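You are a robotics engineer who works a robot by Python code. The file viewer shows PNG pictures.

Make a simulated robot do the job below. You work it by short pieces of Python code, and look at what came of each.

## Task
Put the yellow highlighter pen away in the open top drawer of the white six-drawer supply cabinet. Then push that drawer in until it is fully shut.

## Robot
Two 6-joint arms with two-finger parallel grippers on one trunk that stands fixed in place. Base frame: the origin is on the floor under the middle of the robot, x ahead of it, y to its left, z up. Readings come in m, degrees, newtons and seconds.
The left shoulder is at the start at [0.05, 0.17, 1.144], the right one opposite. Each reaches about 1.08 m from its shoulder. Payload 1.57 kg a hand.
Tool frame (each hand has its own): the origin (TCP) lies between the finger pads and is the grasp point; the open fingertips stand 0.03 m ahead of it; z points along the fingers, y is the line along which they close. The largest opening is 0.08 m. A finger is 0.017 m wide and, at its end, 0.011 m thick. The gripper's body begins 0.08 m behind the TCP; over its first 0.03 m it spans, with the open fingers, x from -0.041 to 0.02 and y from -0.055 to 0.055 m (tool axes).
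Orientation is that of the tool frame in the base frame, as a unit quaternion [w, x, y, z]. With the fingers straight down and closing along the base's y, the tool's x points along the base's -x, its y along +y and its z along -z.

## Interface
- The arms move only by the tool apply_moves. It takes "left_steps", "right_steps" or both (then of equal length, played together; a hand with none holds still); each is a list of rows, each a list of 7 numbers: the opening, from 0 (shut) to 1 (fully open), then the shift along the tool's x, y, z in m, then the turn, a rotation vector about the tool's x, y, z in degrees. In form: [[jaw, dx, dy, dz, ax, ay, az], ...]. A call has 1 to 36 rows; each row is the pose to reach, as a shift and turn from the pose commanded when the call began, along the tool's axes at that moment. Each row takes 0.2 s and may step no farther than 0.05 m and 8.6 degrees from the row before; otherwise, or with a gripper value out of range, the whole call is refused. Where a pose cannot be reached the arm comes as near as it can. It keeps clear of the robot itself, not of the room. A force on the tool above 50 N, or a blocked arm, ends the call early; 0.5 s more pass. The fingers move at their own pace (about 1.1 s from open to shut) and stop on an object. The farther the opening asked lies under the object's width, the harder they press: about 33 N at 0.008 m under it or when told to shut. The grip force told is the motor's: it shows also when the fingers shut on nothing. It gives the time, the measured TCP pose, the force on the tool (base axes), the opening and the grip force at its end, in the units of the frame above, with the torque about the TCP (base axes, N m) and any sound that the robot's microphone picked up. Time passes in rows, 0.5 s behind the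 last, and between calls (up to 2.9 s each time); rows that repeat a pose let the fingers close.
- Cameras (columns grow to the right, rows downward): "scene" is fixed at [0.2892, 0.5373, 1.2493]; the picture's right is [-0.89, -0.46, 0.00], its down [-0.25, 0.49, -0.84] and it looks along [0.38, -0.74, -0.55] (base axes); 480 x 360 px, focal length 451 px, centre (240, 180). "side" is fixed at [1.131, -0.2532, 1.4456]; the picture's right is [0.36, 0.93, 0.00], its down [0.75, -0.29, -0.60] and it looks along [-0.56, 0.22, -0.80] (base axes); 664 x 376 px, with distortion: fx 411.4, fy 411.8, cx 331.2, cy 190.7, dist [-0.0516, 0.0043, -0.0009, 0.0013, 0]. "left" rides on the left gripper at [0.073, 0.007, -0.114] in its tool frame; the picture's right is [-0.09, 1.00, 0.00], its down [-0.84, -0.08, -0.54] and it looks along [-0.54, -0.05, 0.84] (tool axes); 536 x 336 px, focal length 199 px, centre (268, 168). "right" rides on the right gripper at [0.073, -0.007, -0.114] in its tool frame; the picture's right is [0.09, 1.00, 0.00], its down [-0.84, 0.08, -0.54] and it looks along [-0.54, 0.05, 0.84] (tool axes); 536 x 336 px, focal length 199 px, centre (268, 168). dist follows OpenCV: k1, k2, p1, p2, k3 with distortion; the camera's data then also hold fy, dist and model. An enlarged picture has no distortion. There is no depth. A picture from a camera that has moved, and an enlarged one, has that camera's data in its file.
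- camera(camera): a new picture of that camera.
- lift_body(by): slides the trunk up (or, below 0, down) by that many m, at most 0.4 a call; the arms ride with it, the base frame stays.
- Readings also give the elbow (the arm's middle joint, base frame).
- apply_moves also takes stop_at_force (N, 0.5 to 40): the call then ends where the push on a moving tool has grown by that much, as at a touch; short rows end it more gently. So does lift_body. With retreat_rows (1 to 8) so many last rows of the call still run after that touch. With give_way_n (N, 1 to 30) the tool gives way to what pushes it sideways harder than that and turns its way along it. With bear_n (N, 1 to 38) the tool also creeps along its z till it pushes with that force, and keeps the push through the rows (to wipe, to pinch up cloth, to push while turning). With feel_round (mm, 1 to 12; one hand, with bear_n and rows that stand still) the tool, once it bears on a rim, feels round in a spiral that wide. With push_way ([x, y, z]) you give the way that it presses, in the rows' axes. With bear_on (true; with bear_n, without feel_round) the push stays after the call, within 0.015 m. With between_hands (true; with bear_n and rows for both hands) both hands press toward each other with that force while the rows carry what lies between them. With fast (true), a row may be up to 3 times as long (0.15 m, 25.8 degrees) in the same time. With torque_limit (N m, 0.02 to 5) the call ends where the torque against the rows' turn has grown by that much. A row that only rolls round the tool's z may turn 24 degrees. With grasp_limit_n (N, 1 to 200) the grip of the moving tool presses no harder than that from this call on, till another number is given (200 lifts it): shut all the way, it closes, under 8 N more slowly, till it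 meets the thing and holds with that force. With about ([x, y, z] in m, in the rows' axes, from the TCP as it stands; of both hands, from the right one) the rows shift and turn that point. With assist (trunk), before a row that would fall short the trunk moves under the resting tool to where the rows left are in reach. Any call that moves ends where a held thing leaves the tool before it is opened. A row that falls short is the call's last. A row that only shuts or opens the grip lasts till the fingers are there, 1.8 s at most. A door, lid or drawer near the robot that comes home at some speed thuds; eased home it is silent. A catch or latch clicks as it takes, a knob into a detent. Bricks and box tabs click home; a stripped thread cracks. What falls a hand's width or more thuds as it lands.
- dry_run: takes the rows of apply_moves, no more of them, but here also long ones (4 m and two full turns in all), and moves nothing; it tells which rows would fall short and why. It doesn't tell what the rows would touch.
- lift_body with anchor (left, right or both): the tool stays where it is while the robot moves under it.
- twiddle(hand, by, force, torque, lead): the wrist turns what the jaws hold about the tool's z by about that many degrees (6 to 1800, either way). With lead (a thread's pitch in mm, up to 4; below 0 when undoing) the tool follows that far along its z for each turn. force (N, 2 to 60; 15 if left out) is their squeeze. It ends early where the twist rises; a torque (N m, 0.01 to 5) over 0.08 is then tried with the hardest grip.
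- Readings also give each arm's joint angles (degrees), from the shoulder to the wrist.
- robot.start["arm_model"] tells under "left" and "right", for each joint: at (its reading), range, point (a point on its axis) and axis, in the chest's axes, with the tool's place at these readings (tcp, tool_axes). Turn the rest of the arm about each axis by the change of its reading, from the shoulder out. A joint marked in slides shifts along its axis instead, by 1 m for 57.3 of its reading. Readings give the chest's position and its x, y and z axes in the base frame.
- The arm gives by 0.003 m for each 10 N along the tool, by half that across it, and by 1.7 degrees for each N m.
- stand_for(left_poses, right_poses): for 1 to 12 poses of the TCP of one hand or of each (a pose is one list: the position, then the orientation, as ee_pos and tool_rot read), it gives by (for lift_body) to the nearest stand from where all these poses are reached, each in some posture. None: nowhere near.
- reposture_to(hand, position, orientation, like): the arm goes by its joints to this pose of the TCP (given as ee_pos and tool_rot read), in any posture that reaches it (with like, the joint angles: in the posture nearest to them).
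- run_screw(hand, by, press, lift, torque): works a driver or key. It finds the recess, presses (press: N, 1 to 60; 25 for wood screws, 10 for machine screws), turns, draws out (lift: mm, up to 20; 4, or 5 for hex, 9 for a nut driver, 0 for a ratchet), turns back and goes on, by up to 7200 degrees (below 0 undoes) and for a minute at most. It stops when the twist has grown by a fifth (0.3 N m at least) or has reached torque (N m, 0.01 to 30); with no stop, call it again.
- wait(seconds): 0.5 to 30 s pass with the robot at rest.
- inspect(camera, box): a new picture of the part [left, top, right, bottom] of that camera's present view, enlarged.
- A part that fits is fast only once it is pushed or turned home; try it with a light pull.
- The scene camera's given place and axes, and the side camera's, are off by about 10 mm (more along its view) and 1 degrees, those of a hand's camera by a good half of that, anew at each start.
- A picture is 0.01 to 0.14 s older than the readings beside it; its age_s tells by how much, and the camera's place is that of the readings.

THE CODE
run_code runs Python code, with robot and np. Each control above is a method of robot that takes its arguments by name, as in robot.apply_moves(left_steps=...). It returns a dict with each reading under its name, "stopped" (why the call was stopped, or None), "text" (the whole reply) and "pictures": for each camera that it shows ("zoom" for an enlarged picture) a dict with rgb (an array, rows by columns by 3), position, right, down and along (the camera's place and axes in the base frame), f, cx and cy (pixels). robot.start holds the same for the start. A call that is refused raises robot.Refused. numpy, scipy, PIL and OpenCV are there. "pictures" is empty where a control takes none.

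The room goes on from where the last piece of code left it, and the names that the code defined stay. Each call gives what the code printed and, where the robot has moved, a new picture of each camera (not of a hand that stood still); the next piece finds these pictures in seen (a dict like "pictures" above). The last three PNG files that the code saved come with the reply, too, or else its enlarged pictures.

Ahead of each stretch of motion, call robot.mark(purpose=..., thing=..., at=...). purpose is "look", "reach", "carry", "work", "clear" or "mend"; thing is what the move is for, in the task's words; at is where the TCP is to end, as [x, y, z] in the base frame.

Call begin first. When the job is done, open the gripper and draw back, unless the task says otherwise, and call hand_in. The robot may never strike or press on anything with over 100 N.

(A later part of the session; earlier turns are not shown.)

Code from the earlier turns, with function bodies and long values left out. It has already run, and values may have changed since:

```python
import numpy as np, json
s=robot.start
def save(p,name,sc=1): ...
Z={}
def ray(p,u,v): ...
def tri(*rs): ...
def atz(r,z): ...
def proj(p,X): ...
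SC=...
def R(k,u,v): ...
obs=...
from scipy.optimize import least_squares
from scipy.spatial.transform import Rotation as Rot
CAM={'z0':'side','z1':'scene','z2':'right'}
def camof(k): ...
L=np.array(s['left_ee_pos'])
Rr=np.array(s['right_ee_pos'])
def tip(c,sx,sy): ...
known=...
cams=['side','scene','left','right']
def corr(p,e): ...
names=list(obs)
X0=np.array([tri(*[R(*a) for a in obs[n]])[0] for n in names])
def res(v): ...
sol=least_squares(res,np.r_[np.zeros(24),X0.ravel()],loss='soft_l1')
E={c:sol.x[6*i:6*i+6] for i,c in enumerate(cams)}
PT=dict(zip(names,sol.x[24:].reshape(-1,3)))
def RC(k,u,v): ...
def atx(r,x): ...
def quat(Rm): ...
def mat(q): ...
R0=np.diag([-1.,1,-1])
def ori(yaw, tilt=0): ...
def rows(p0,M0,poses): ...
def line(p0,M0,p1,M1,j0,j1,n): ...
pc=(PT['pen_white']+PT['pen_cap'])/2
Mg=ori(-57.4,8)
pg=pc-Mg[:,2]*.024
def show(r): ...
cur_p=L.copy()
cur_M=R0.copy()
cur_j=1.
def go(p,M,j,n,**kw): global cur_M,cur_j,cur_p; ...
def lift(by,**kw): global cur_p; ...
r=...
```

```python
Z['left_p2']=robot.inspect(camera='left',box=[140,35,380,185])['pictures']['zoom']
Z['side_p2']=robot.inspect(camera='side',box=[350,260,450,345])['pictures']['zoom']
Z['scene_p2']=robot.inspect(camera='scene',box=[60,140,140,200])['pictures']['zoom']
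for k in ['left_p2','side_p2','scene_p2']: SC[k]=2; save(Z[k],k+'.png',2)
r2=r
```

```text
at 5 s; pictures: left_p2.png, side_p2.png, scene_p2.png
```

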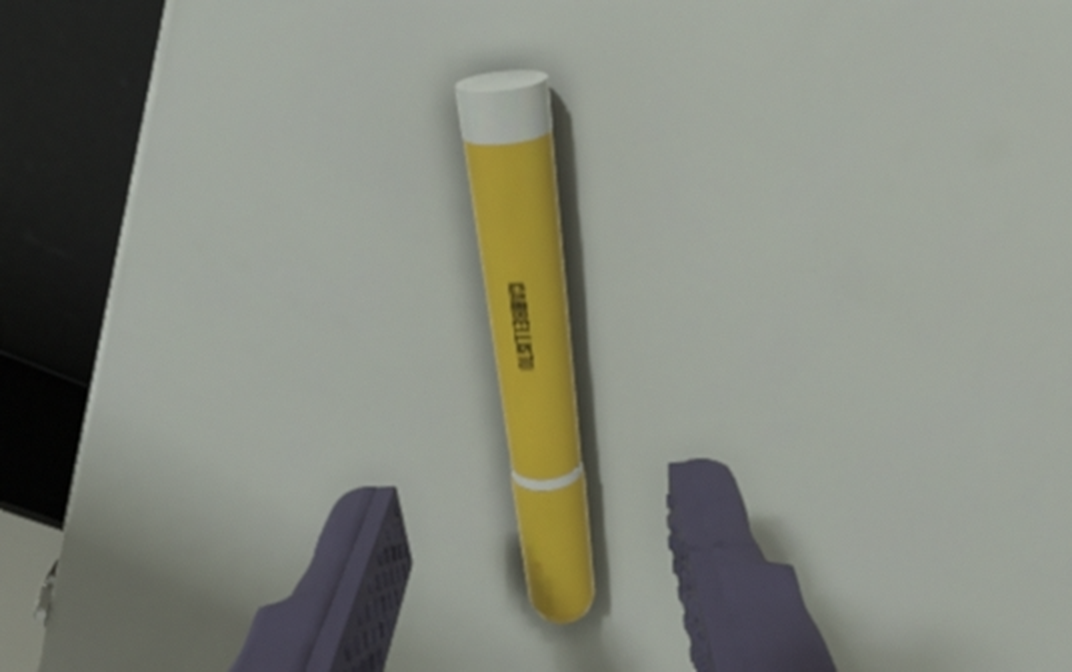

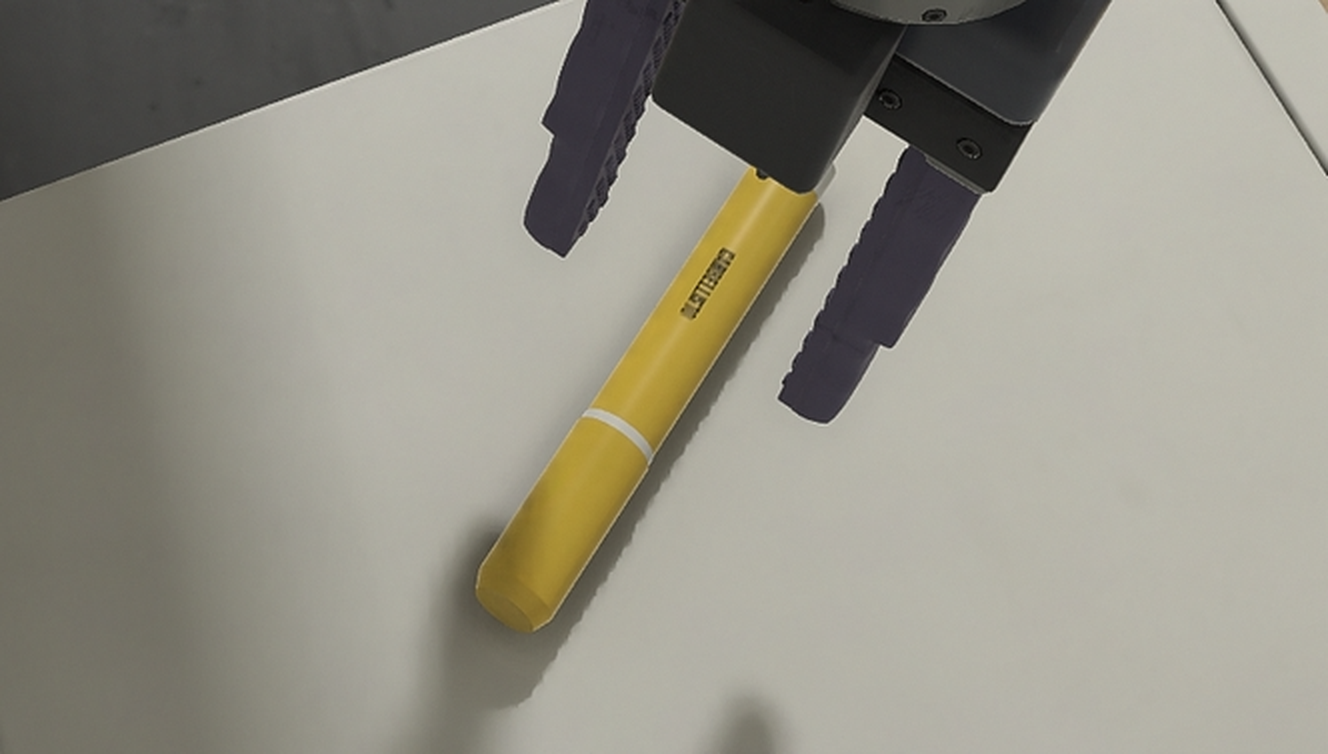

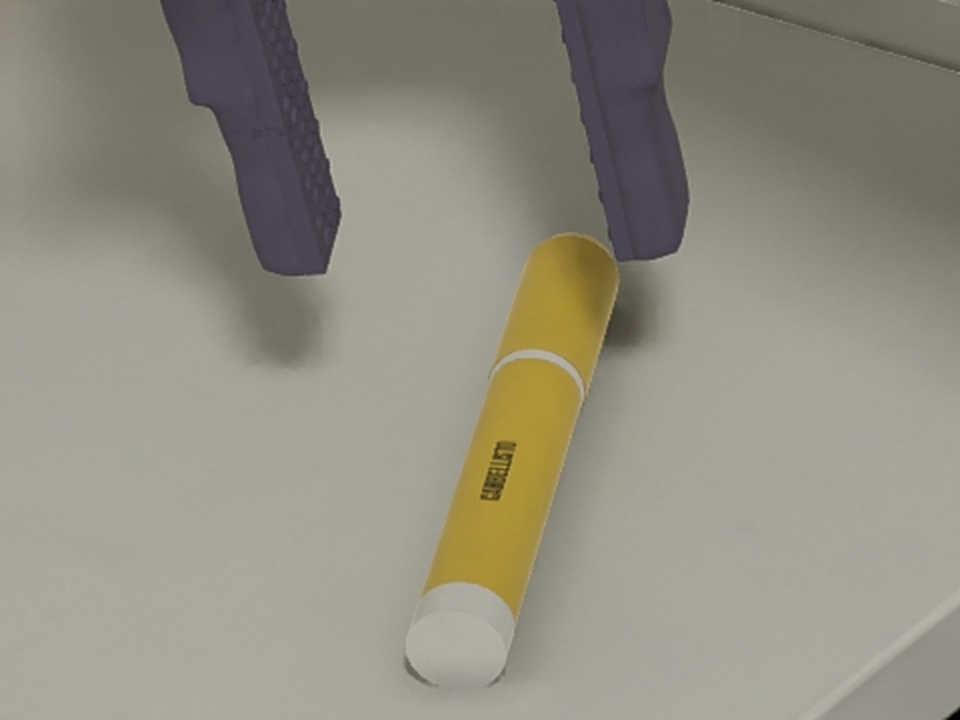

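```python
p=np.array(r2['left_ee_pos']);M=mat(r2['left_tool_rot']);g=r2['left_finger_gap']
for sx in(1,-1):
  for sy in (1,-1):
    X=p+M@[sx*.008,sy*g/2,.03]
    print(sx,sy,X.round(4),[ (proj(corr(Z[k],E[camof(k)]),X)*2).round(0) for k in('side_p2','scene_p2')])
print('tip far +y',tri(RC('side_p2',778,398),RC('scene_p2',341,213)))
print('text end',tri(RC('side_p2',727,252),RC('scene_p2',490,499)),tri(RC('side_p2',687,316),RC('scene_p2',507,442)))
# hand camera correction rides with the tool
T=M@R0.T;e=np.r_[T@E['left'][:3],T@E['left'][3:]]
pl=corr(Z['left_p2'],e)
for n,(u,v),z in(('white',(502,81),.727),('text1',(516,283),.735),('text2',(527,370),.735),('cap',(562,600),.727)):
    print(n,atz(ray(pl,u/2,v/2),z))
print('dia',np.linalg.norm(atz(RC('scene_p2',406,645),.727)-atz(RC('scene_p2',508,655),.727)))
```

```text
1 1 [ 0.9409 -0.0054  0.7696] [array([803., 332.]), array([341., 265.])]
1 -1 [ 0.9013 -0.0307  0.7697] [array([600., 198.]), array([622., 253.])]
-1 1 [ 0.9494 -0.0188  0.7718] [array([765., 390.]), array([357., 206.])]
-1 -1 [ 0.9099 -0.044   0.7719] [array([560., 254.]), array([634., 195.])]
tip far +y (array([ 0.9514, -0.0168,  0.7709]), [0.0001, 0.0001])
text end (array([9.099e-01, 3.000e-04, 7.351e-01]), [0.0001, 0.0001]) (array([ 0.9194, -0.0142,  0.7353]), [0.0, 0.0])
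white [0.8948 0.028  0.727 ]
text1 [9.108e-01 2.000e-04 7.350e-01]
text2 [ 0.9204 -0.0148  0.735 ]
cap [ 0.958  -0.0725  0.727 ]
dia 0.017900279327429422
at 5 s; pictures: none, as the robot has not moved
```

```python
r=lift(-.049,stop_at_force=6);show(r)
if not r['stopped']:
    r=robot.apply_moves(left_steps=[[0,0,0,0,0,0,0]],grasp_limit_n=20);cur_j=0;show(r)
```

```text
time: 8.7
left_ee_pos: [0.9238, -0.0211, 0.7506]
left_tool_rot: [0.06, 0.479, 0.875, -0.034]
left_contact_force: [-0.6, 0.0, 0.1]
left_ft_torque: [-0.03, 0.0, -0.02]
left_finger_gap: 0.0469
left_grip_force: 0.1
left_joint angles: [-10.9, 0.0, 13.5, 13.6, 5.8, -84.6, -46.7]
left_elbow: [0.8071, 0.021, 0.9702]
right_ee_pos: [0.6861, -0.351, 0.7493]
right_tool_rot: [0.0, 0.001, 1.0, 0.0]
right_contact_force: [0.2, -0.6, 0.2]
right_ft_torque: [0.0, 0.03, 0.02]
right_finger_gap: 0.0801
right_grip_force: 0.1
right_joint angles: [15.8, 0.0, 6.9, 8.1, 0.0, -90.0, -15.8]
right_elbow: [0.5901, -0.3217, 0.969]
trunk travel left (down, up): [-0.475, 0.495]
chest position: [0.0004, -0.0006, 0.9703]
chest axes: [[1.0, 0.0, -0.001], [0.0, 1.0, 0.0005], [0.001, -0.0005, 1.0]]
time: 10.8
left_ee_pos: [0.9233, -0.0206, 0.7508]
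left_tool_rot: [0.061, 0.479, 0.875, -0.034]
left_contact_force: [0.5, -1.0, 0.5]
left_mean force: [-0.01, -0.04, 0.08]
left_ft_torque: [0.07, 0.01, -0.03]
left_finger_gap: 0.0147
left_grip_force: 19.3
left_joint angles: [-10.8, 0.0, 13.4, 13.6, 5.9, -84.5, -46.8]
left_elbow: [0.811, 0.0252, 0.9698]
right_ee_pos: [0.6861, -0.351, 0.7494]
right_tool_rot: [0.0, 0.001, 1.0, 0.0]
right_contact_force: [0.4, 0.6, -0.3]
right_mean force: [0.11, 0.09, -0.23]
right_ft_torque: [-0.01, -0.02, 0.0]
right_finger_gap: 0.0801
right_grip_force: 0.1
right_joint angles: [15.8, 0.0, 6.9, 8.1, 0.0, -90.0, -15.8]
right_elbow: [0.5901, -0.3217, 0.969]
left joints allow a turn about the tool's z of: [120.0, -220.0]
trunk travel left (down, up): [-0.475, 0.495]
chest position: [0.0003, -0.0006, 0.9704]
chest axes: [[1.0, 0.0, -0.0009], [0.0, 1.0, 0.0005], [0.0009, -0.0005, 1.0]]
at 11 s; pictures: scene, right, left, side
```

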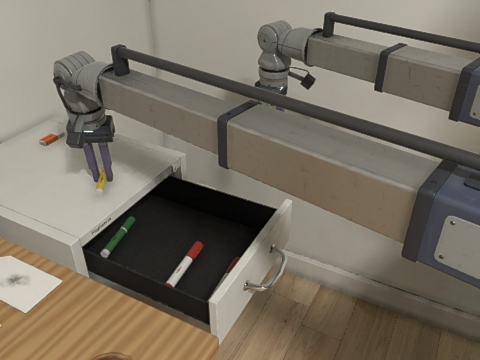

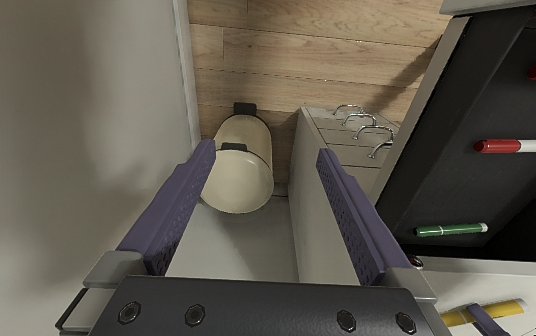

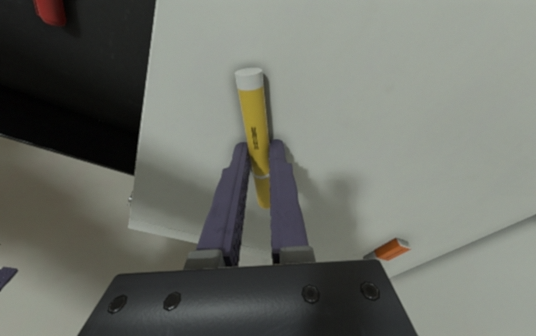

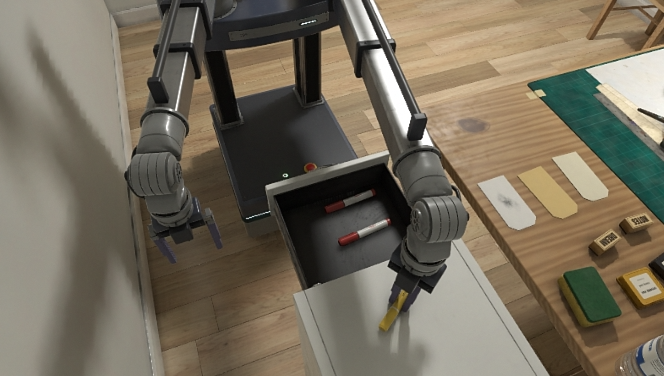

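```python
Mp=ori(-85,8)
robot.mark(purpose='carry',thing='yellow highlighter pen',at=[.765,-.03,.634])
r=lift(.04);print(r['stopped'],r['left_ee_pos'],r['left_finger_gap'])
tgt=[.765,-.03,cur_p[2]]
d=robot.dry_run(left_steps=rows(cur_p,cur_M,line(cur_p,cur_M,tgt,Mp,0,0,9)))['text'];print(d)
if not r['stopped'] and r['left_finger_gap']>.012 and 'every row' in d:
    r=go(tgt,Mp,0,9);print(r['stopped'],r['left_ee_pos'],r['left_finger_gap'])
    if not r['stopped']:
        r=lift(.655-r['left_ee_pos'][2]);show(r)
```

```text
None [0.9231, -0.0207, 0.7912] 0.0147
every row is in reach
None [0.7643, -0.03, 0.7916] 0.0147
time: 16.4
left_ee_pos: [0.7636, -0.0304, 0.6552]
left_tool_rot: [0.051, 0.674, 0.736, -0.046]
left_contact_force: [-0.4, 0.6, 0.4]
left_ft_torque: [0.0, 0.0, 0.03]
left_finger_gap: 0.0147
left_grip_force: 19.5
left_joint angles: [-13.5, 0.0, 9.4, 9.5, 7.5, -87.5, -71.7]
left_elbow: [0.6628, 0.0221, 0.8735]
right_ee_pos: [0.6865, -0.351, 0.6527]
right_tool_rot: [0.0, 0.001, 1.0, 0.0]
right_contact_force: [0.4, -0.5, 0.6]
right_ft_torque: [0.0, 0.02, -0.02]
right_finger_gap: 0.0801
right_grip_force: 0.0
right_joint angles: [15.9, 0.0, 6.9, 8.1, 0.0, -90.0, -15.9]
right_elbow: [0.5913, -0.3254, 0.8777]
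trunk travel left (down, up): [-0.379, 0.591]
chest position: [-0.0004, -0.0006, 0.8739]
chest axes: [[1.0, 0.0, -0.0008], [0.0, 1.0, 0.0005], [0.0008, -0.0005, 1.0]]
at 16 s; pictures: scene, right, left, side
```

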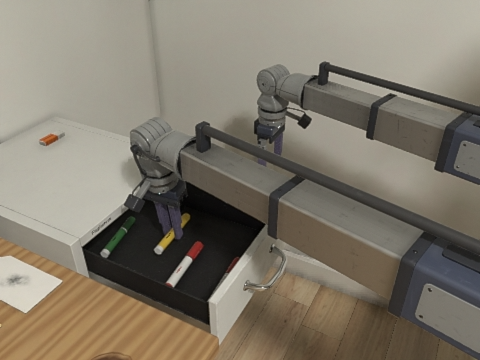

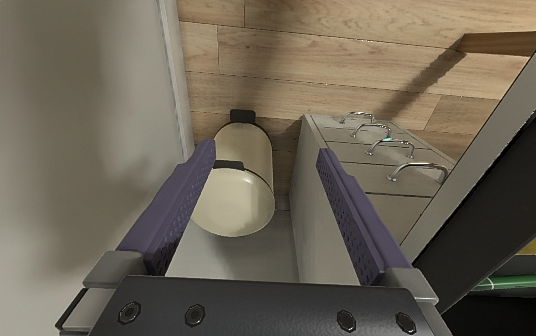

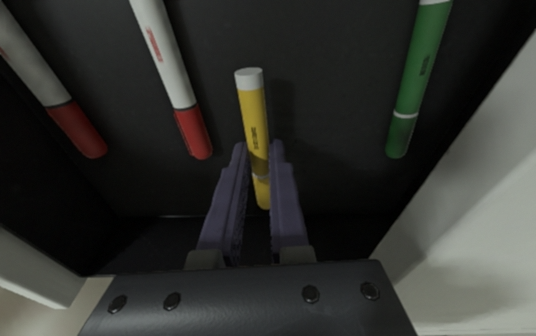

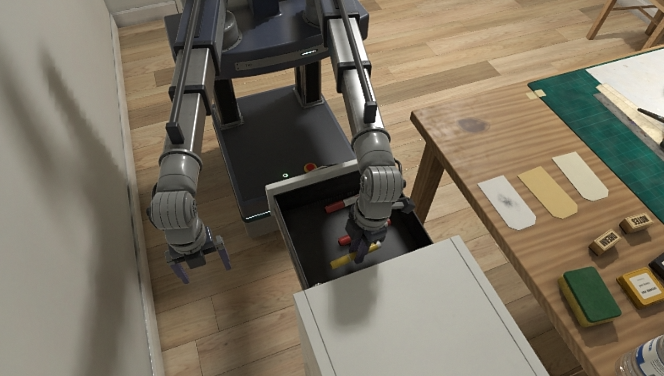

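```python
r=lift(-.025,stop_at_force=2.5);show(r)
```

```text
time: 18.8
left_ee_pos: [0.7644, -0.032, 0.6301]
left_tool_rot: [0.051, 0.674, 0.736, -0.046]
left_contact_force: [0.7, -0.1, 5.3]
left_ft_torque: [0.0, 0.01, -0.02]
left_finger_gap: 0.0147
left_grip_force: 19.0
left_joint angles: [-13.4, 0.0, 9.4, 9.5, 7.5, -87.5, -71.7]
left_elbow: [0.6616, 0.022, 0.8482]
right_ee_pos: [0.6858, -0.3516, 0.6278]
right_tool_rot: [0.0, 0.001, 1.0, 0.0]
right_contact_force: [0.4, -0.2, -0.5]
right_ft_torque: [0.02, 0.0, 0.0]
right_finger_gap: 0.0801
right_grip_force: 0.0
right_joint angles: [15.8, 0.0, 6.9, 8.1, 0.0, -90.0, -15.8]
right_elbow: [0.5907, -0.3232, 0.8498]
trunk travel left (down, up): [-0.354, 0.616]
chest position: [-0.0003, -0.0008, 0.8472]
chest axes: [[1.0, 0.0, -0.0004], [0.0, 1.0, 0.0005], [0.0004, -0.0005, 1.0]]
stopped: the force on the tool changed by as much as was asked; the commanded pose is now the measured one
at 19 s; pictures: scene, right, left, side
```

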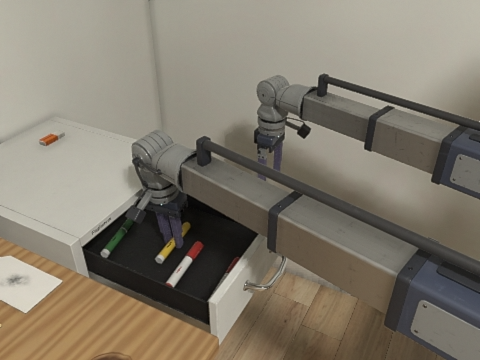

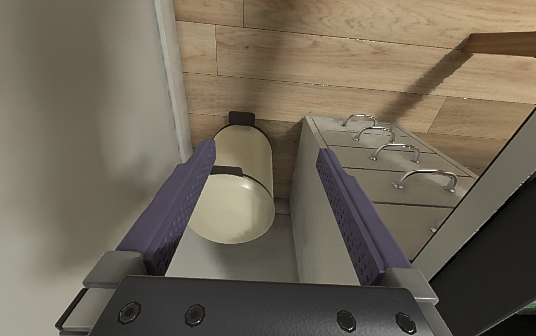

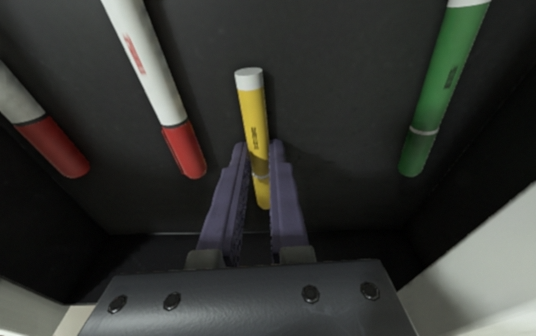

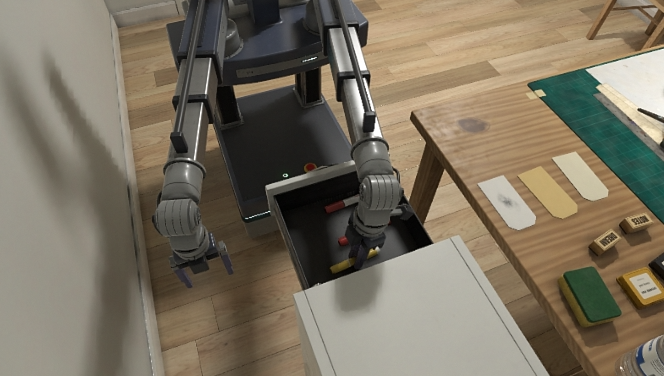

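```python
cur_M=mat(r['left_tool_rot'])
robot.mark(purpose='clear',thing='yellow highlighter pen',at=[.764,-.032,.755])
r=robot.apply_moves(left_steps=[[.45,0,0,0,0,0,0]]);cur_j=.45;print(r['stopped'],r['left_finger_gap'],r['left_contact_force'])
if r['left_finger_gap']>.028:
    r=lift(.125);show(r)
```

```text
None 0.0359 [0.0, 0.6, 4.6]
time: 22.3
left_ee_pos: [0.7642, -0.0313, 0.7533]
left_tool_rot: [0.051, 0.674, 0.736, -0.046]
left_contact_force: [0.2, 1.3, 1.1]
left_ft_torque: [-0.01, 0.01, 0.01]
left_finger_gap: 0.036
left_grip_force: 0.1
left_joint angles: [-13.5, 0.0, 9.4, 9.5, 7.5, -87.5, -71.7]
left_elbow: [0.6644, 0.024, 0.9759]
right_ee_pos: [0.687, -0.3498, 0.7514]
right_tool_rot: [0.0, 0.001, 1.0, 0.0]
right_contact_force: [0.2, 0.7, 0.5]
right_ft_torque: [0.0, 0.0, 0.01]
right_finger_gap: 0.0801
right_grip_force: 0.0
right_joint angles: [15.8, 0.0, 6.9, 8.1, 0.0, -90.0, -15.8]
right_elbow: [0.5898, -0.3241, 0.9745]
trunk travel left (down, up): [-0.479, 0.491]
chest position: [0.0005, -0.001, 0.9738]
chest axes: [[1.0, 0.0, -0.0007], [0.0, 1.0, 0.0005], [0.0007, -0.0005, 1.0]]
at 22 s; pictures: scene, right, left, side
```

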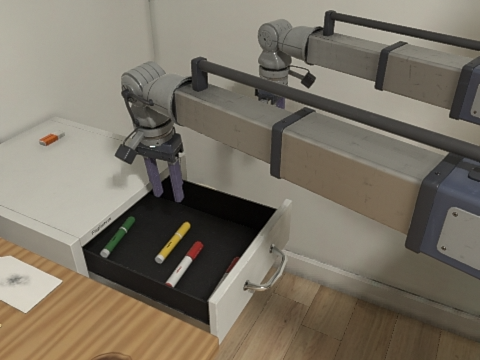

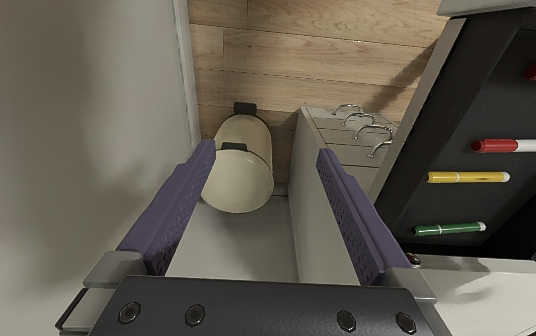

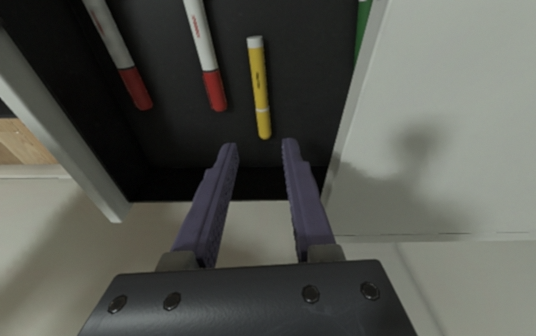

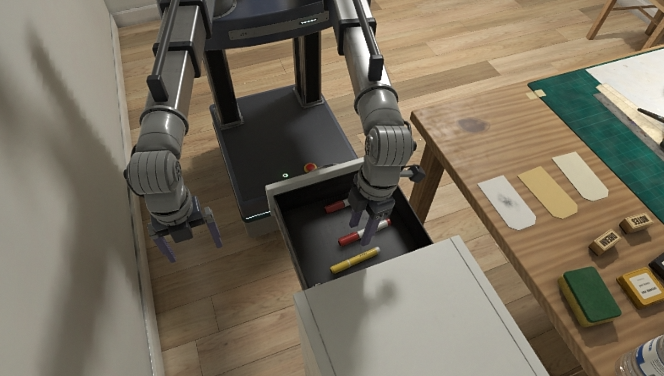

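```python
robot.mark(purpose='reach',thing='top drawer handle',at=[.475,-.025,.652])
tgt=[.475,-.025,.7522]
d=robot.dry_run(left_steps=rows(cur_p,cur_M,line(cur_p,cur_M,tgt,R0,.45,.2,16)))['text'];print(d)
if 'every row' in d:
    r=go(tgt,R0,.2,16);print(r['stopped'],r['left_ee_pos'],r['left_tool_rot'],r['left_finger_gap'])
    if not r['stopped'] and abs(r['left_ee_pos'][0]-.475)<.006:
        r=lift(.652-r['left_ee_pos'][2]);show(r)
```

```text
every row is in reach
None [0.4737, -0.0213, 0.7525] [0.002, 0.0, 1.0, 0.0] 0.0162
time: 27.6
left_ee_pos: [0.4742, -0.0219, 0.6521]
left_tool_rot: [0.002, 0.001, 1.0, 0.0]
left_contact_force: [-0.2, 0.4, 0.2]
left_ft_torque: [-0.02, 0.0, 0.03]
left_finger_gap: 0.0162
left_grip_force: 0.1
left_joint angles: [-24.4, 0.0, 1.8, 1.9, -0.1, -89.8, 24.3]
left_elbow: [0.3808, 0.0193, 0.8739]
right_ee_pos: [0.6864, -0.351, 0.6527]
right_tool_rot: [0.0, 0.001, 1.0, 0.0]
right_contact_force: [-0.2, -0.2, -0.3]
right_ft_torque: [-0.03, 0.01, 0.0]
right_finger_gap: 0.0801
right_grip_force: 0.1
right_joint angles: [15.8, 0.0, 6.9, 8.1, 0.0, -90.0, -15.8]
right_elbow: [0.5902, -0.3218, 0.8707]
trunk travel left (down, up): [-0.378, 0.592]
chest position: [0.0011, 0.0004, 0.8726]
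chest axes: [[1.0, 0.0, -0.0003], [0.0, 1.0, 0.0005], [0.0003, -0.0005, 1.0]]
at 28 s; pictures: scene, right, left, side
```

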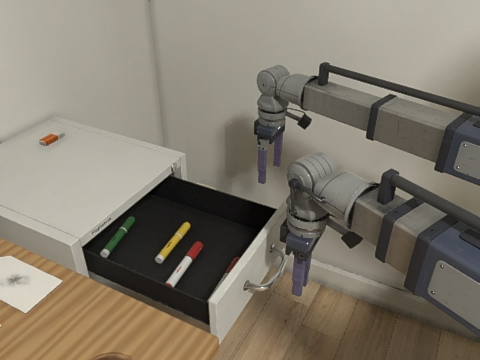

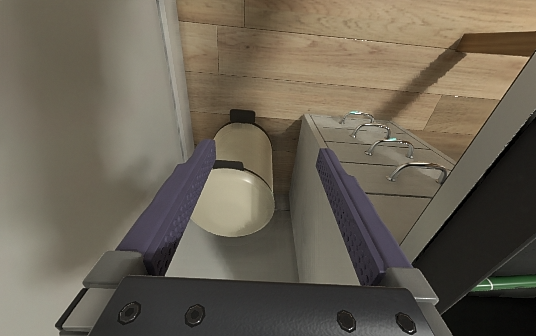

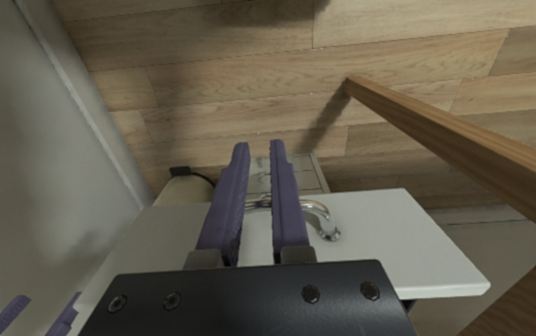

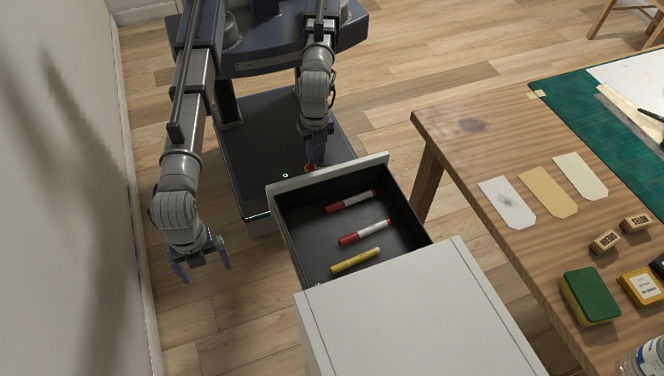

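```python
robot.mark(purpose='work',thing='top drawer',at=[.783,-.025,.652])
n=28
ps=[(.2,cur_p+[(.760-cur_p[0])*i/n,0,0],R0) for i in range(1,n+1)]
rw=rows(cur_p,cur_M,ps)
d=robot.dry_run(left_steps=rw)['text'];print(d)
if 'every row' in d:
    r=robot.apply_moves(left_steps=rw,stop_at_force=22);show(r)
    cur_p=np.array(r['left_ee_pos']) if r['stopped'] else ps[-1][1]
    Z['side_c']=robot.inspect(camera='side',box=[280,205,480,320])['pictures']['zoom'];SC['side_c']=2;save(Z['side_c'],'side_c.png',2)
    Z['scene_c']=robot.inspect(camera='scene',box=[40,140,240,290])['pictures']['zoom'];SC['scene_c']=2;save(Z['scene_c'],'scene_c.png',2)
```

```text
every row is in reach
time: 39.4
left_ee_pos: [0.7567, -0.021, 0.653]
left_tool_rot: [-0.001, 0.0, 1.0, -0.001]
left_contact_force: [-2.9, 0.1, 0.1]
left_ft_torque: [0.0, -0.02, 0.05]
left_finger_gap: 0.0162
left_grip_force: 0.2
left_joint angles: [-15.1, 0.0, 9.5, 9.6, 0.0, -90.1, 15.1]
left_elbow: [0.6599, 0.003, 0.8716]
right_ee_pos: [0.6866, -0.3509, 0.6526]
right_tool_rot: [0.0, 0.001, 1.0, 0.0]
right_contact_force: [0.0, 0.2, 0.0]
right_ft_torque: [-0.01, -0.03, 0.03]
right_finger_gap: 0.0801
right_grip_force: 0.1
right_joint angles: [15.8, 0.0, 6.9, 8.1, 0.0, -90.0, -15.8]
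right_elbow: [0.5902, -0.3218, 0.8707]
left joints allow a turn about the tool's z of: [180.0, -150.0]
trunk travel left (down, up): [-0.378, 0.592]
chest position: [0.0013, 0.0004, 0.8726]
chest axes: [[1.0, 0.0001, -0.0006], [-0.0001, 1.0, 0.0005], [0.0006, -0.0005, 1.0]]
at 39 s; pictures: scene, left, side, side_c.png, scene_c.png
```

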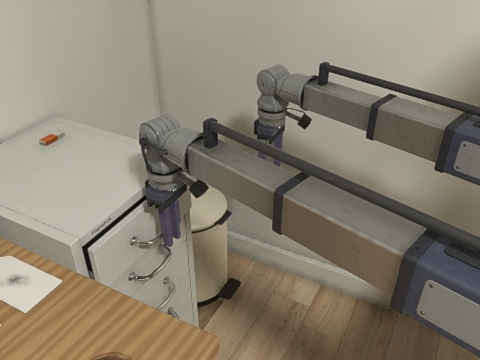

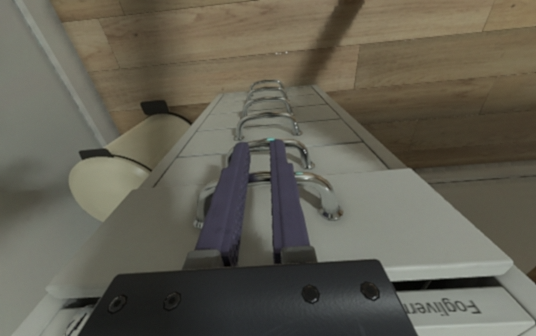

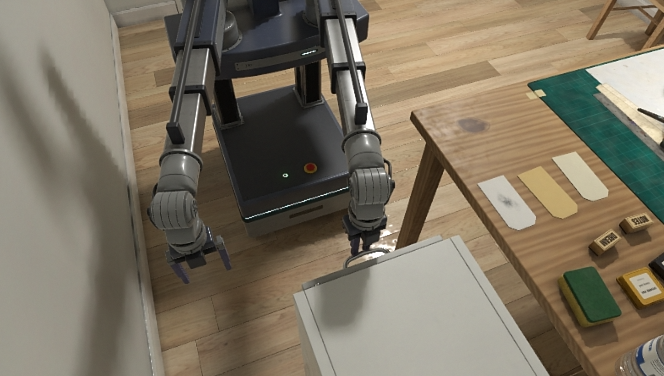

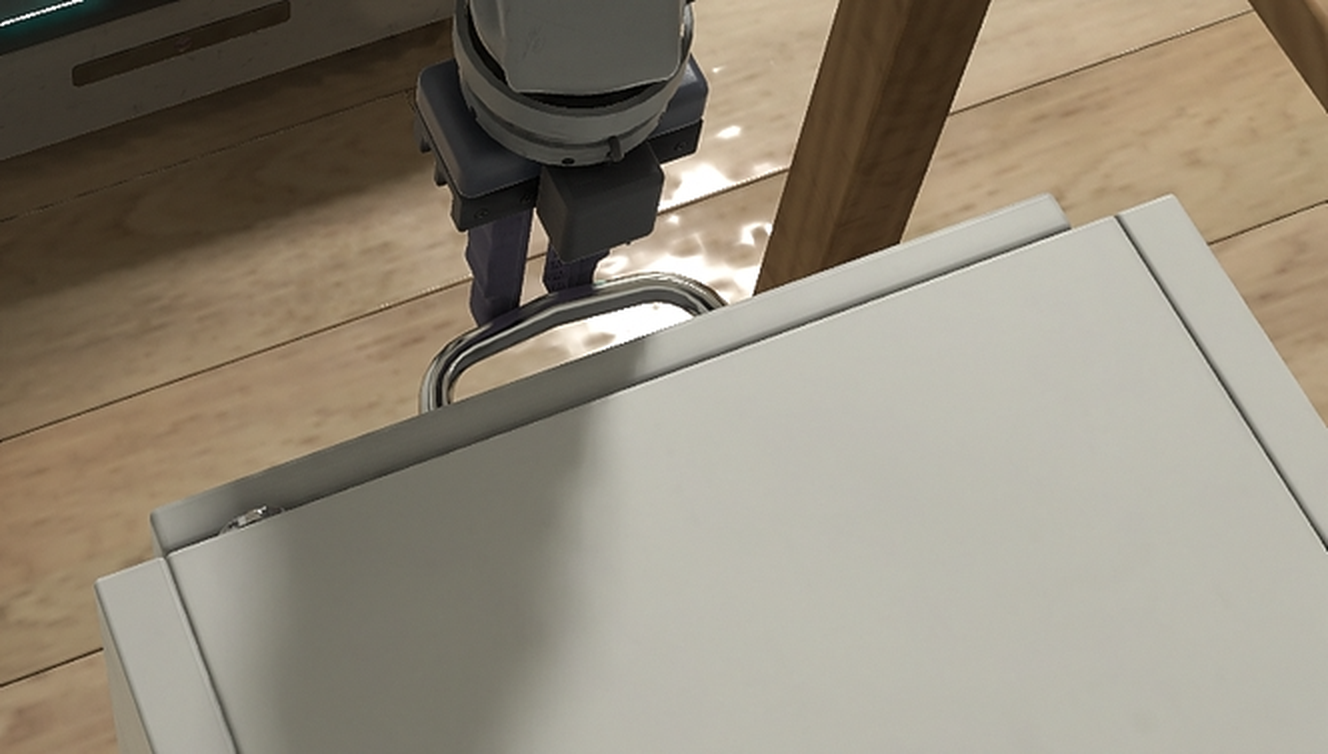

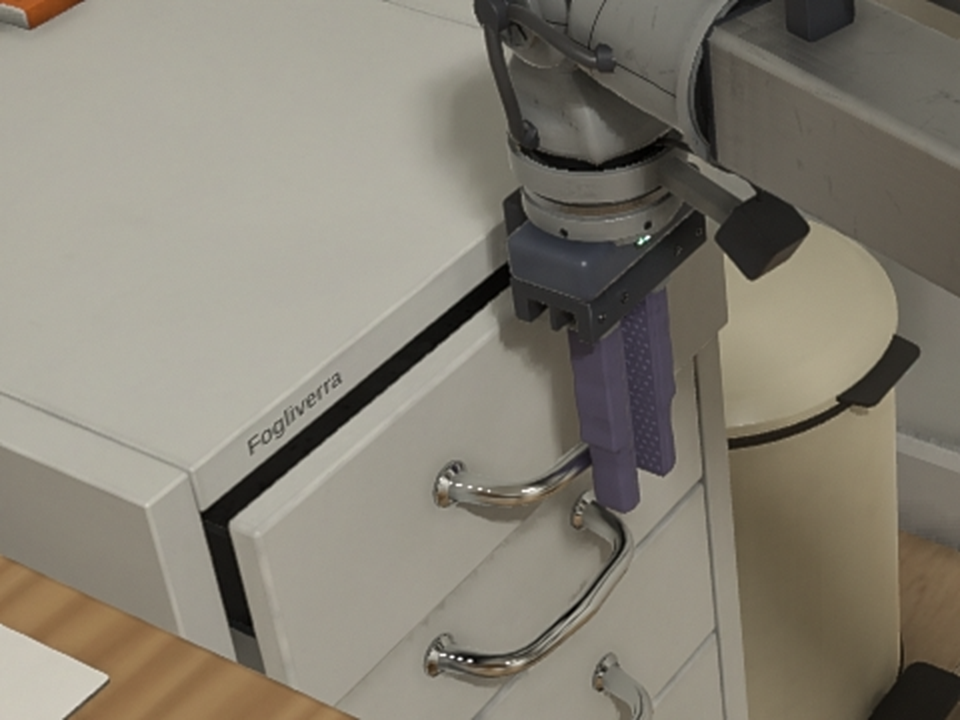

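```python
print(tri(RC('side_c',1050,194),RC('scene_c',256,534)))
n=20
ps=[(.2,cur_p+[.036*i/n,0,0],R0) for i in range(1,n+1)]
r=robot.apply_moves(left_steps=rows(cur_p,cur_M,ps),stop_at_force=12);show(r)
cur_p=np.array(r['left_ee_pos']) if r['stopped'] else ps[-1][1]
Z['side_c']=robot.inspect(camera='side',box=[280,205,480,320])['pictures']['zoom'];save(Z['side_c'],'side_c.png',2)
Z['scene_c']=robot.inspect(camera='scene',box=[40,140,240,290])['pictures']['zoom'];save(Z['scene_c'],'scene_c.png',2)
```

```text
(array([0.814 , 0.1343, 0.6949]), [0.0003, 0.0003])
time: 43.3
left_ee_pos: [0.7822, -0.0205, 0.6529]
left_tool_rot: [-0.002, 0.0, 1.0, -0.001]
left_contact_force: [-1.0, -0.5, 0.1]
left_ft_torque: [0.0, 0.02, -0.01]
left_finger_gap: 0.0162
left_grip_force: 0.0
left_joint angles: [-14.6, 0.0, 10.2, 10.3, 0.1, -90.1, 14.6]
left_elbow: [0.6835, 0.0039, 0.8717]
right_ee_pos: [0.6869, -0.351, 0.6525]
right_tool_rot: [0.0, 0.001, 1.0, 0.0]
right_contact_force: [-0.3, 0.8, -0.8]
right_ft_torque: [-0.01, -0.01, -0.01]
right_finger_gap: 0.0801
right_grip_force: 0.1
right_joint angles: [15.8, 0.0, 6.9, 8.1, 0.0, -90.0, -15.8]
right_elbow: [0.5902, -0.3218, 0.8707]
left joints allow a turn about the tool's z of: [180.0, -150.0]
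trunk travel left (down, up): [-0.378, 0.592]
chest position: [0.0016, 0.0004, 0.8727]
chest axes: [[1.0, 0.0, -0.0007], [0.0, 1.0, 0.0005], [0.0007, -0.0005, 1.0]]
heard: click
stopped in row 17 (left hand): the force on the tool changed by as much as was asked; the commanded pose now lies on the row's line, as far along as the tool got
at 43 s; pictures: scene, left, side, side_c.png, scene_c.png
```

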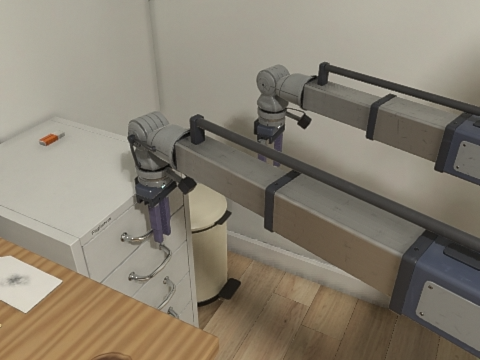

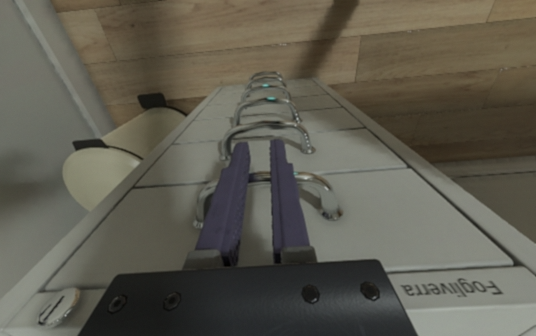

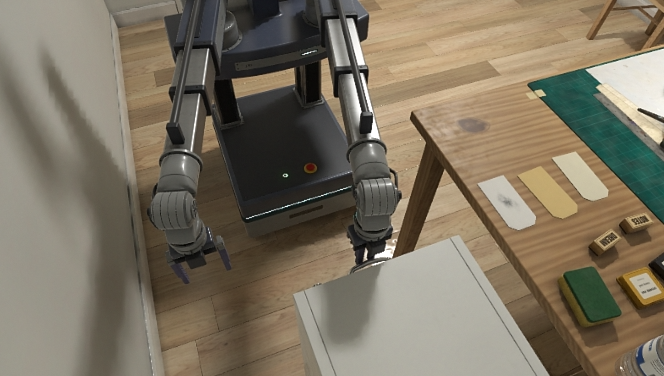

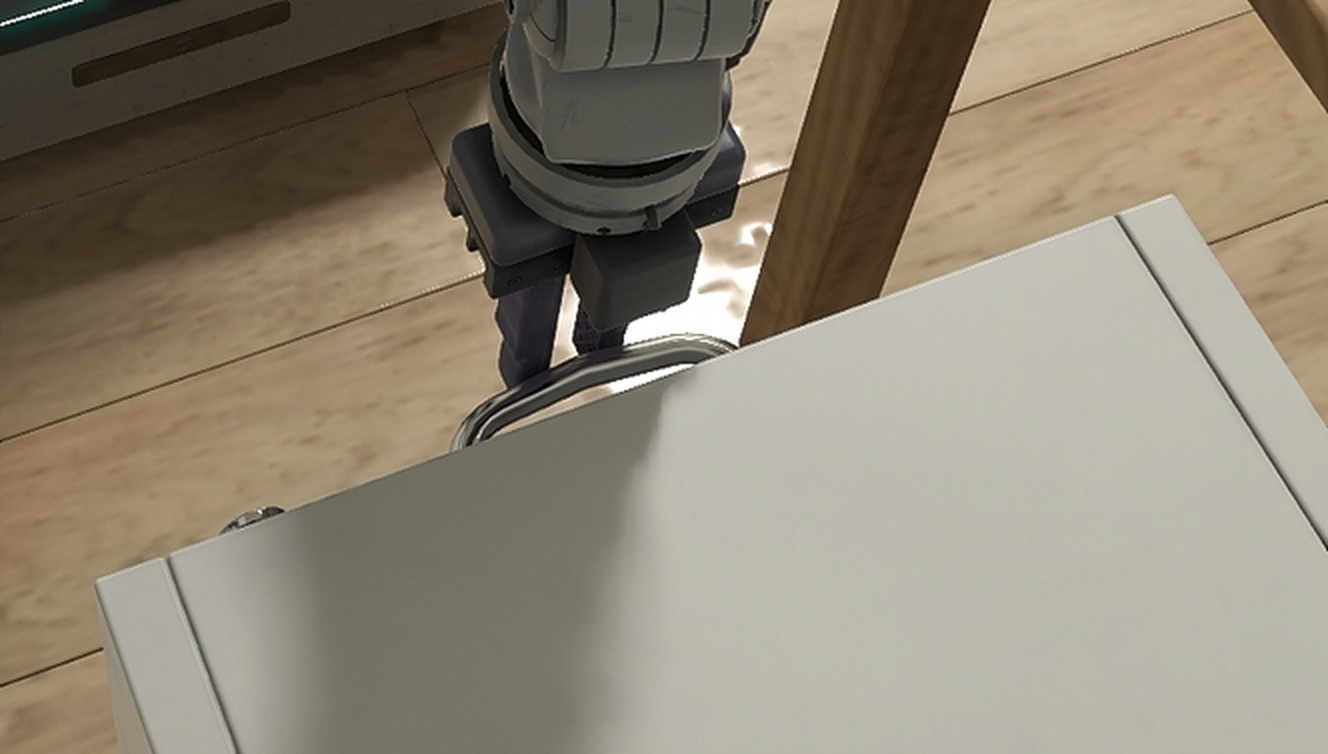

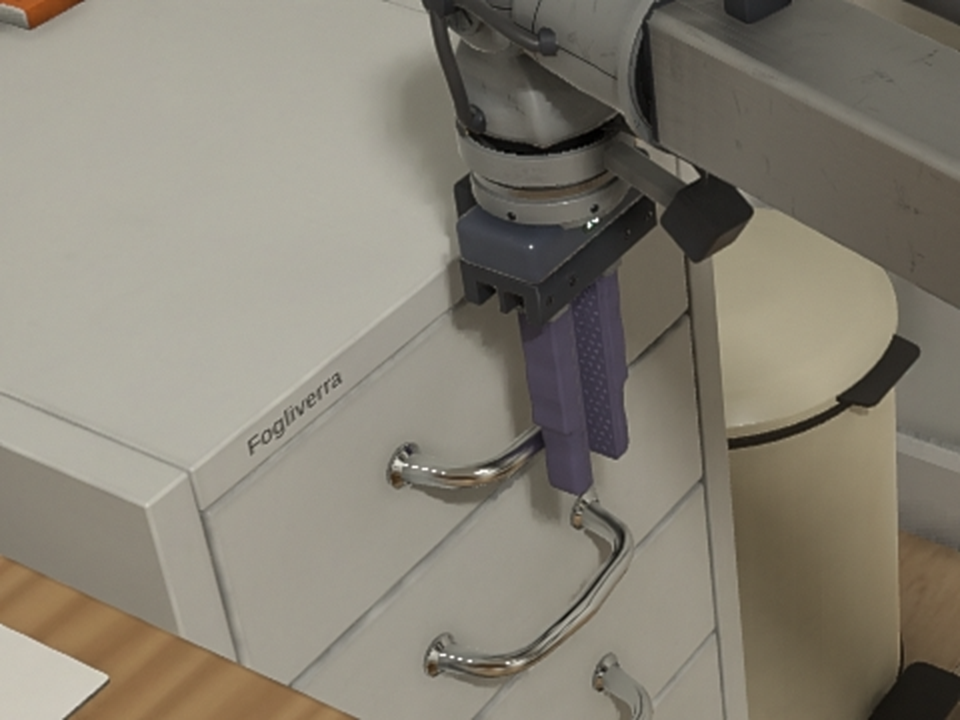

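```python
robot.mark(purpose='clear',thing='top drawer',at=[.652,-.022,.652])
ps=line(cur_p,R0,cur_p+[-.13,0,0],R0,.2,1,8)
ps=[((.2 if i<2 else j),p,M) for i,(j,p,M) in enumerate(ps)]
r=robot.apply_moves(left_steps=rows(cur_p,R0,ps));show(r)
Z['scene_c']=robot.inspect(camera='scene',box=[50,160,230,295])['pictures']['zoom'];save(Z['scene_c'],'scene_c.png',2)
zz=robot.inspect(camera='right',box=[290,100,536,336])['pictures']['zoom'];save(zz,'right_c.png',2)
```

```text
time: 45.3
left_ee_pos: [0.6523, -0.0221, 0.6519]
left_tool_rot: [0.0, -0.001, 1.0, 0.0]
left_contact_force: [-0.3, -0.4, -0.5]
left_ft_torque: [-0.03, 0.05, 0.03]
left_finger_gap: 0.0802
left_grip_force: 0.0
left_joint angles: [-17.7, 0.0, 6.6, 6.7, -0.1, -90.0, 17.8]
left_elbow: [0.5567, 0.0085, 0.8742]
right_ee_pos: [0.6864, -0.351, 0.6525]
right_tool_rot: [0.0, 0.001, 1.0, 0.0]
right_contact_force: [0.6, -1.2, 0.9]
right_ft_torque: [0.02, 0.02, -0.02]
right_finger_gap: 0.0801
right_grip_force: 0.1
right_joint angles: [15.8, 0.0, 6.9, 8.1, 0.0, -90.0, -15.8]
right_elbow: [0.5902, -0.3218, 0.8707]
left joints allow a turn about the tool's z of: [190.0, -150.0]
trunk travel left (down, up): [-0.378, 0.592]
chest position: [0.0013, 0.0003, 0.8726]
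chest axes: [[1.0, 0.0, -0.0006], [0.0, 1.0, 0.0005], [0.0006, -0.0005, 1.0]]
at 45 s; pictures: scene, left, side, scene_c.png, right_c.png
```

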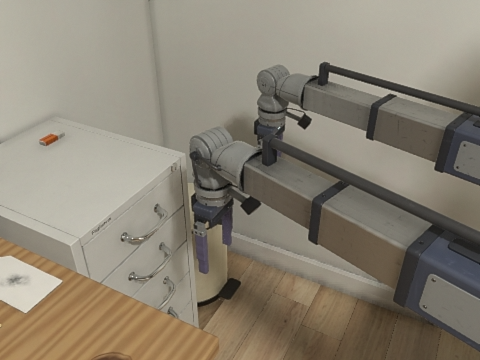

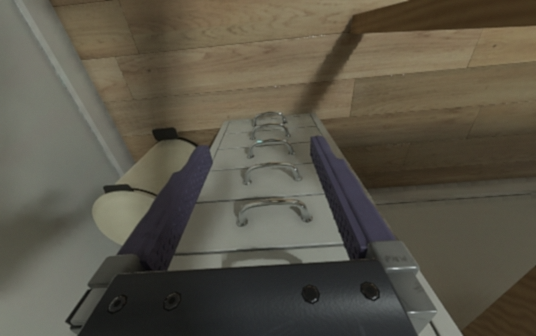

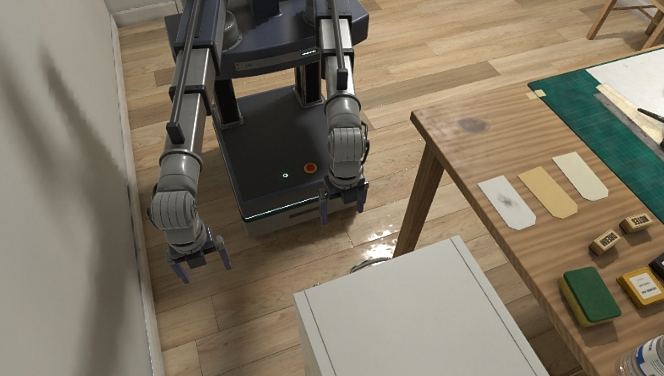

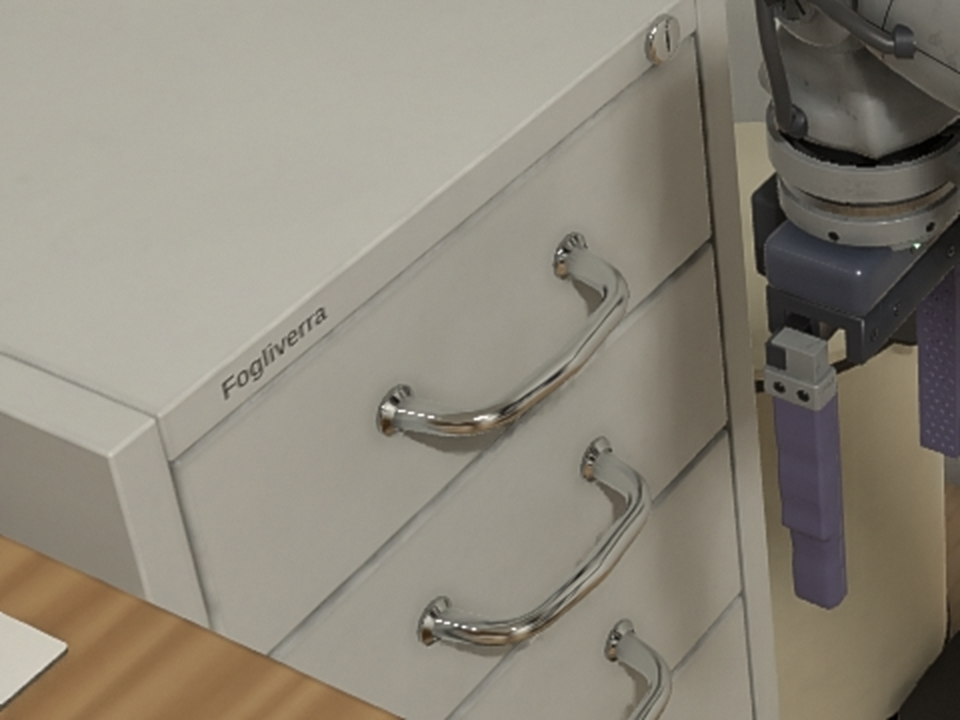

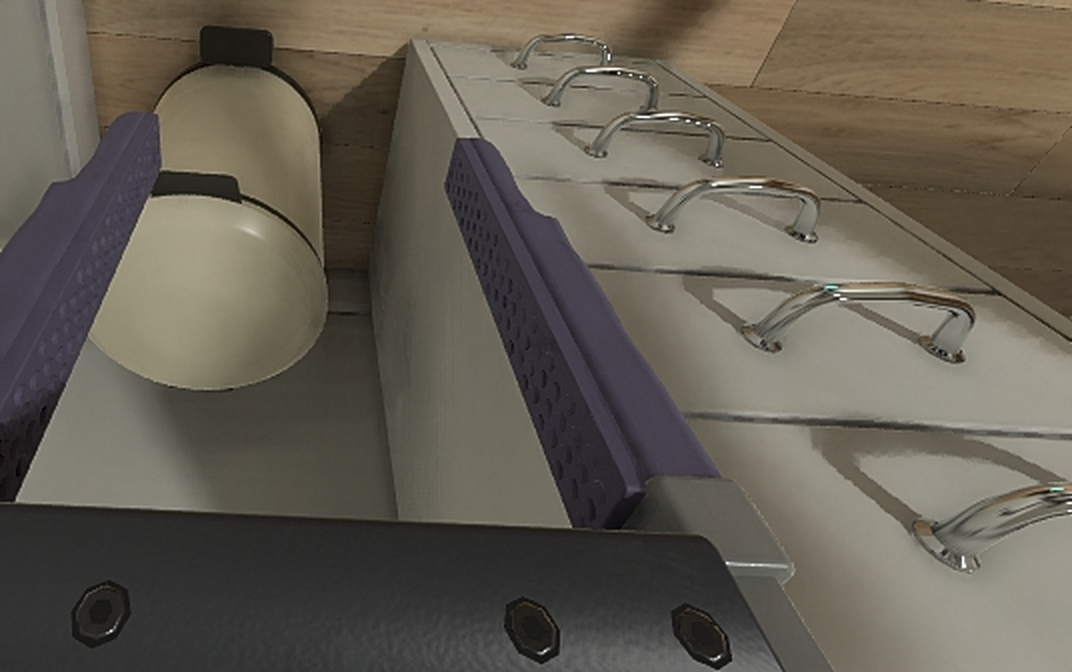

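Request:
hand_in()

```text
Handed in.
```

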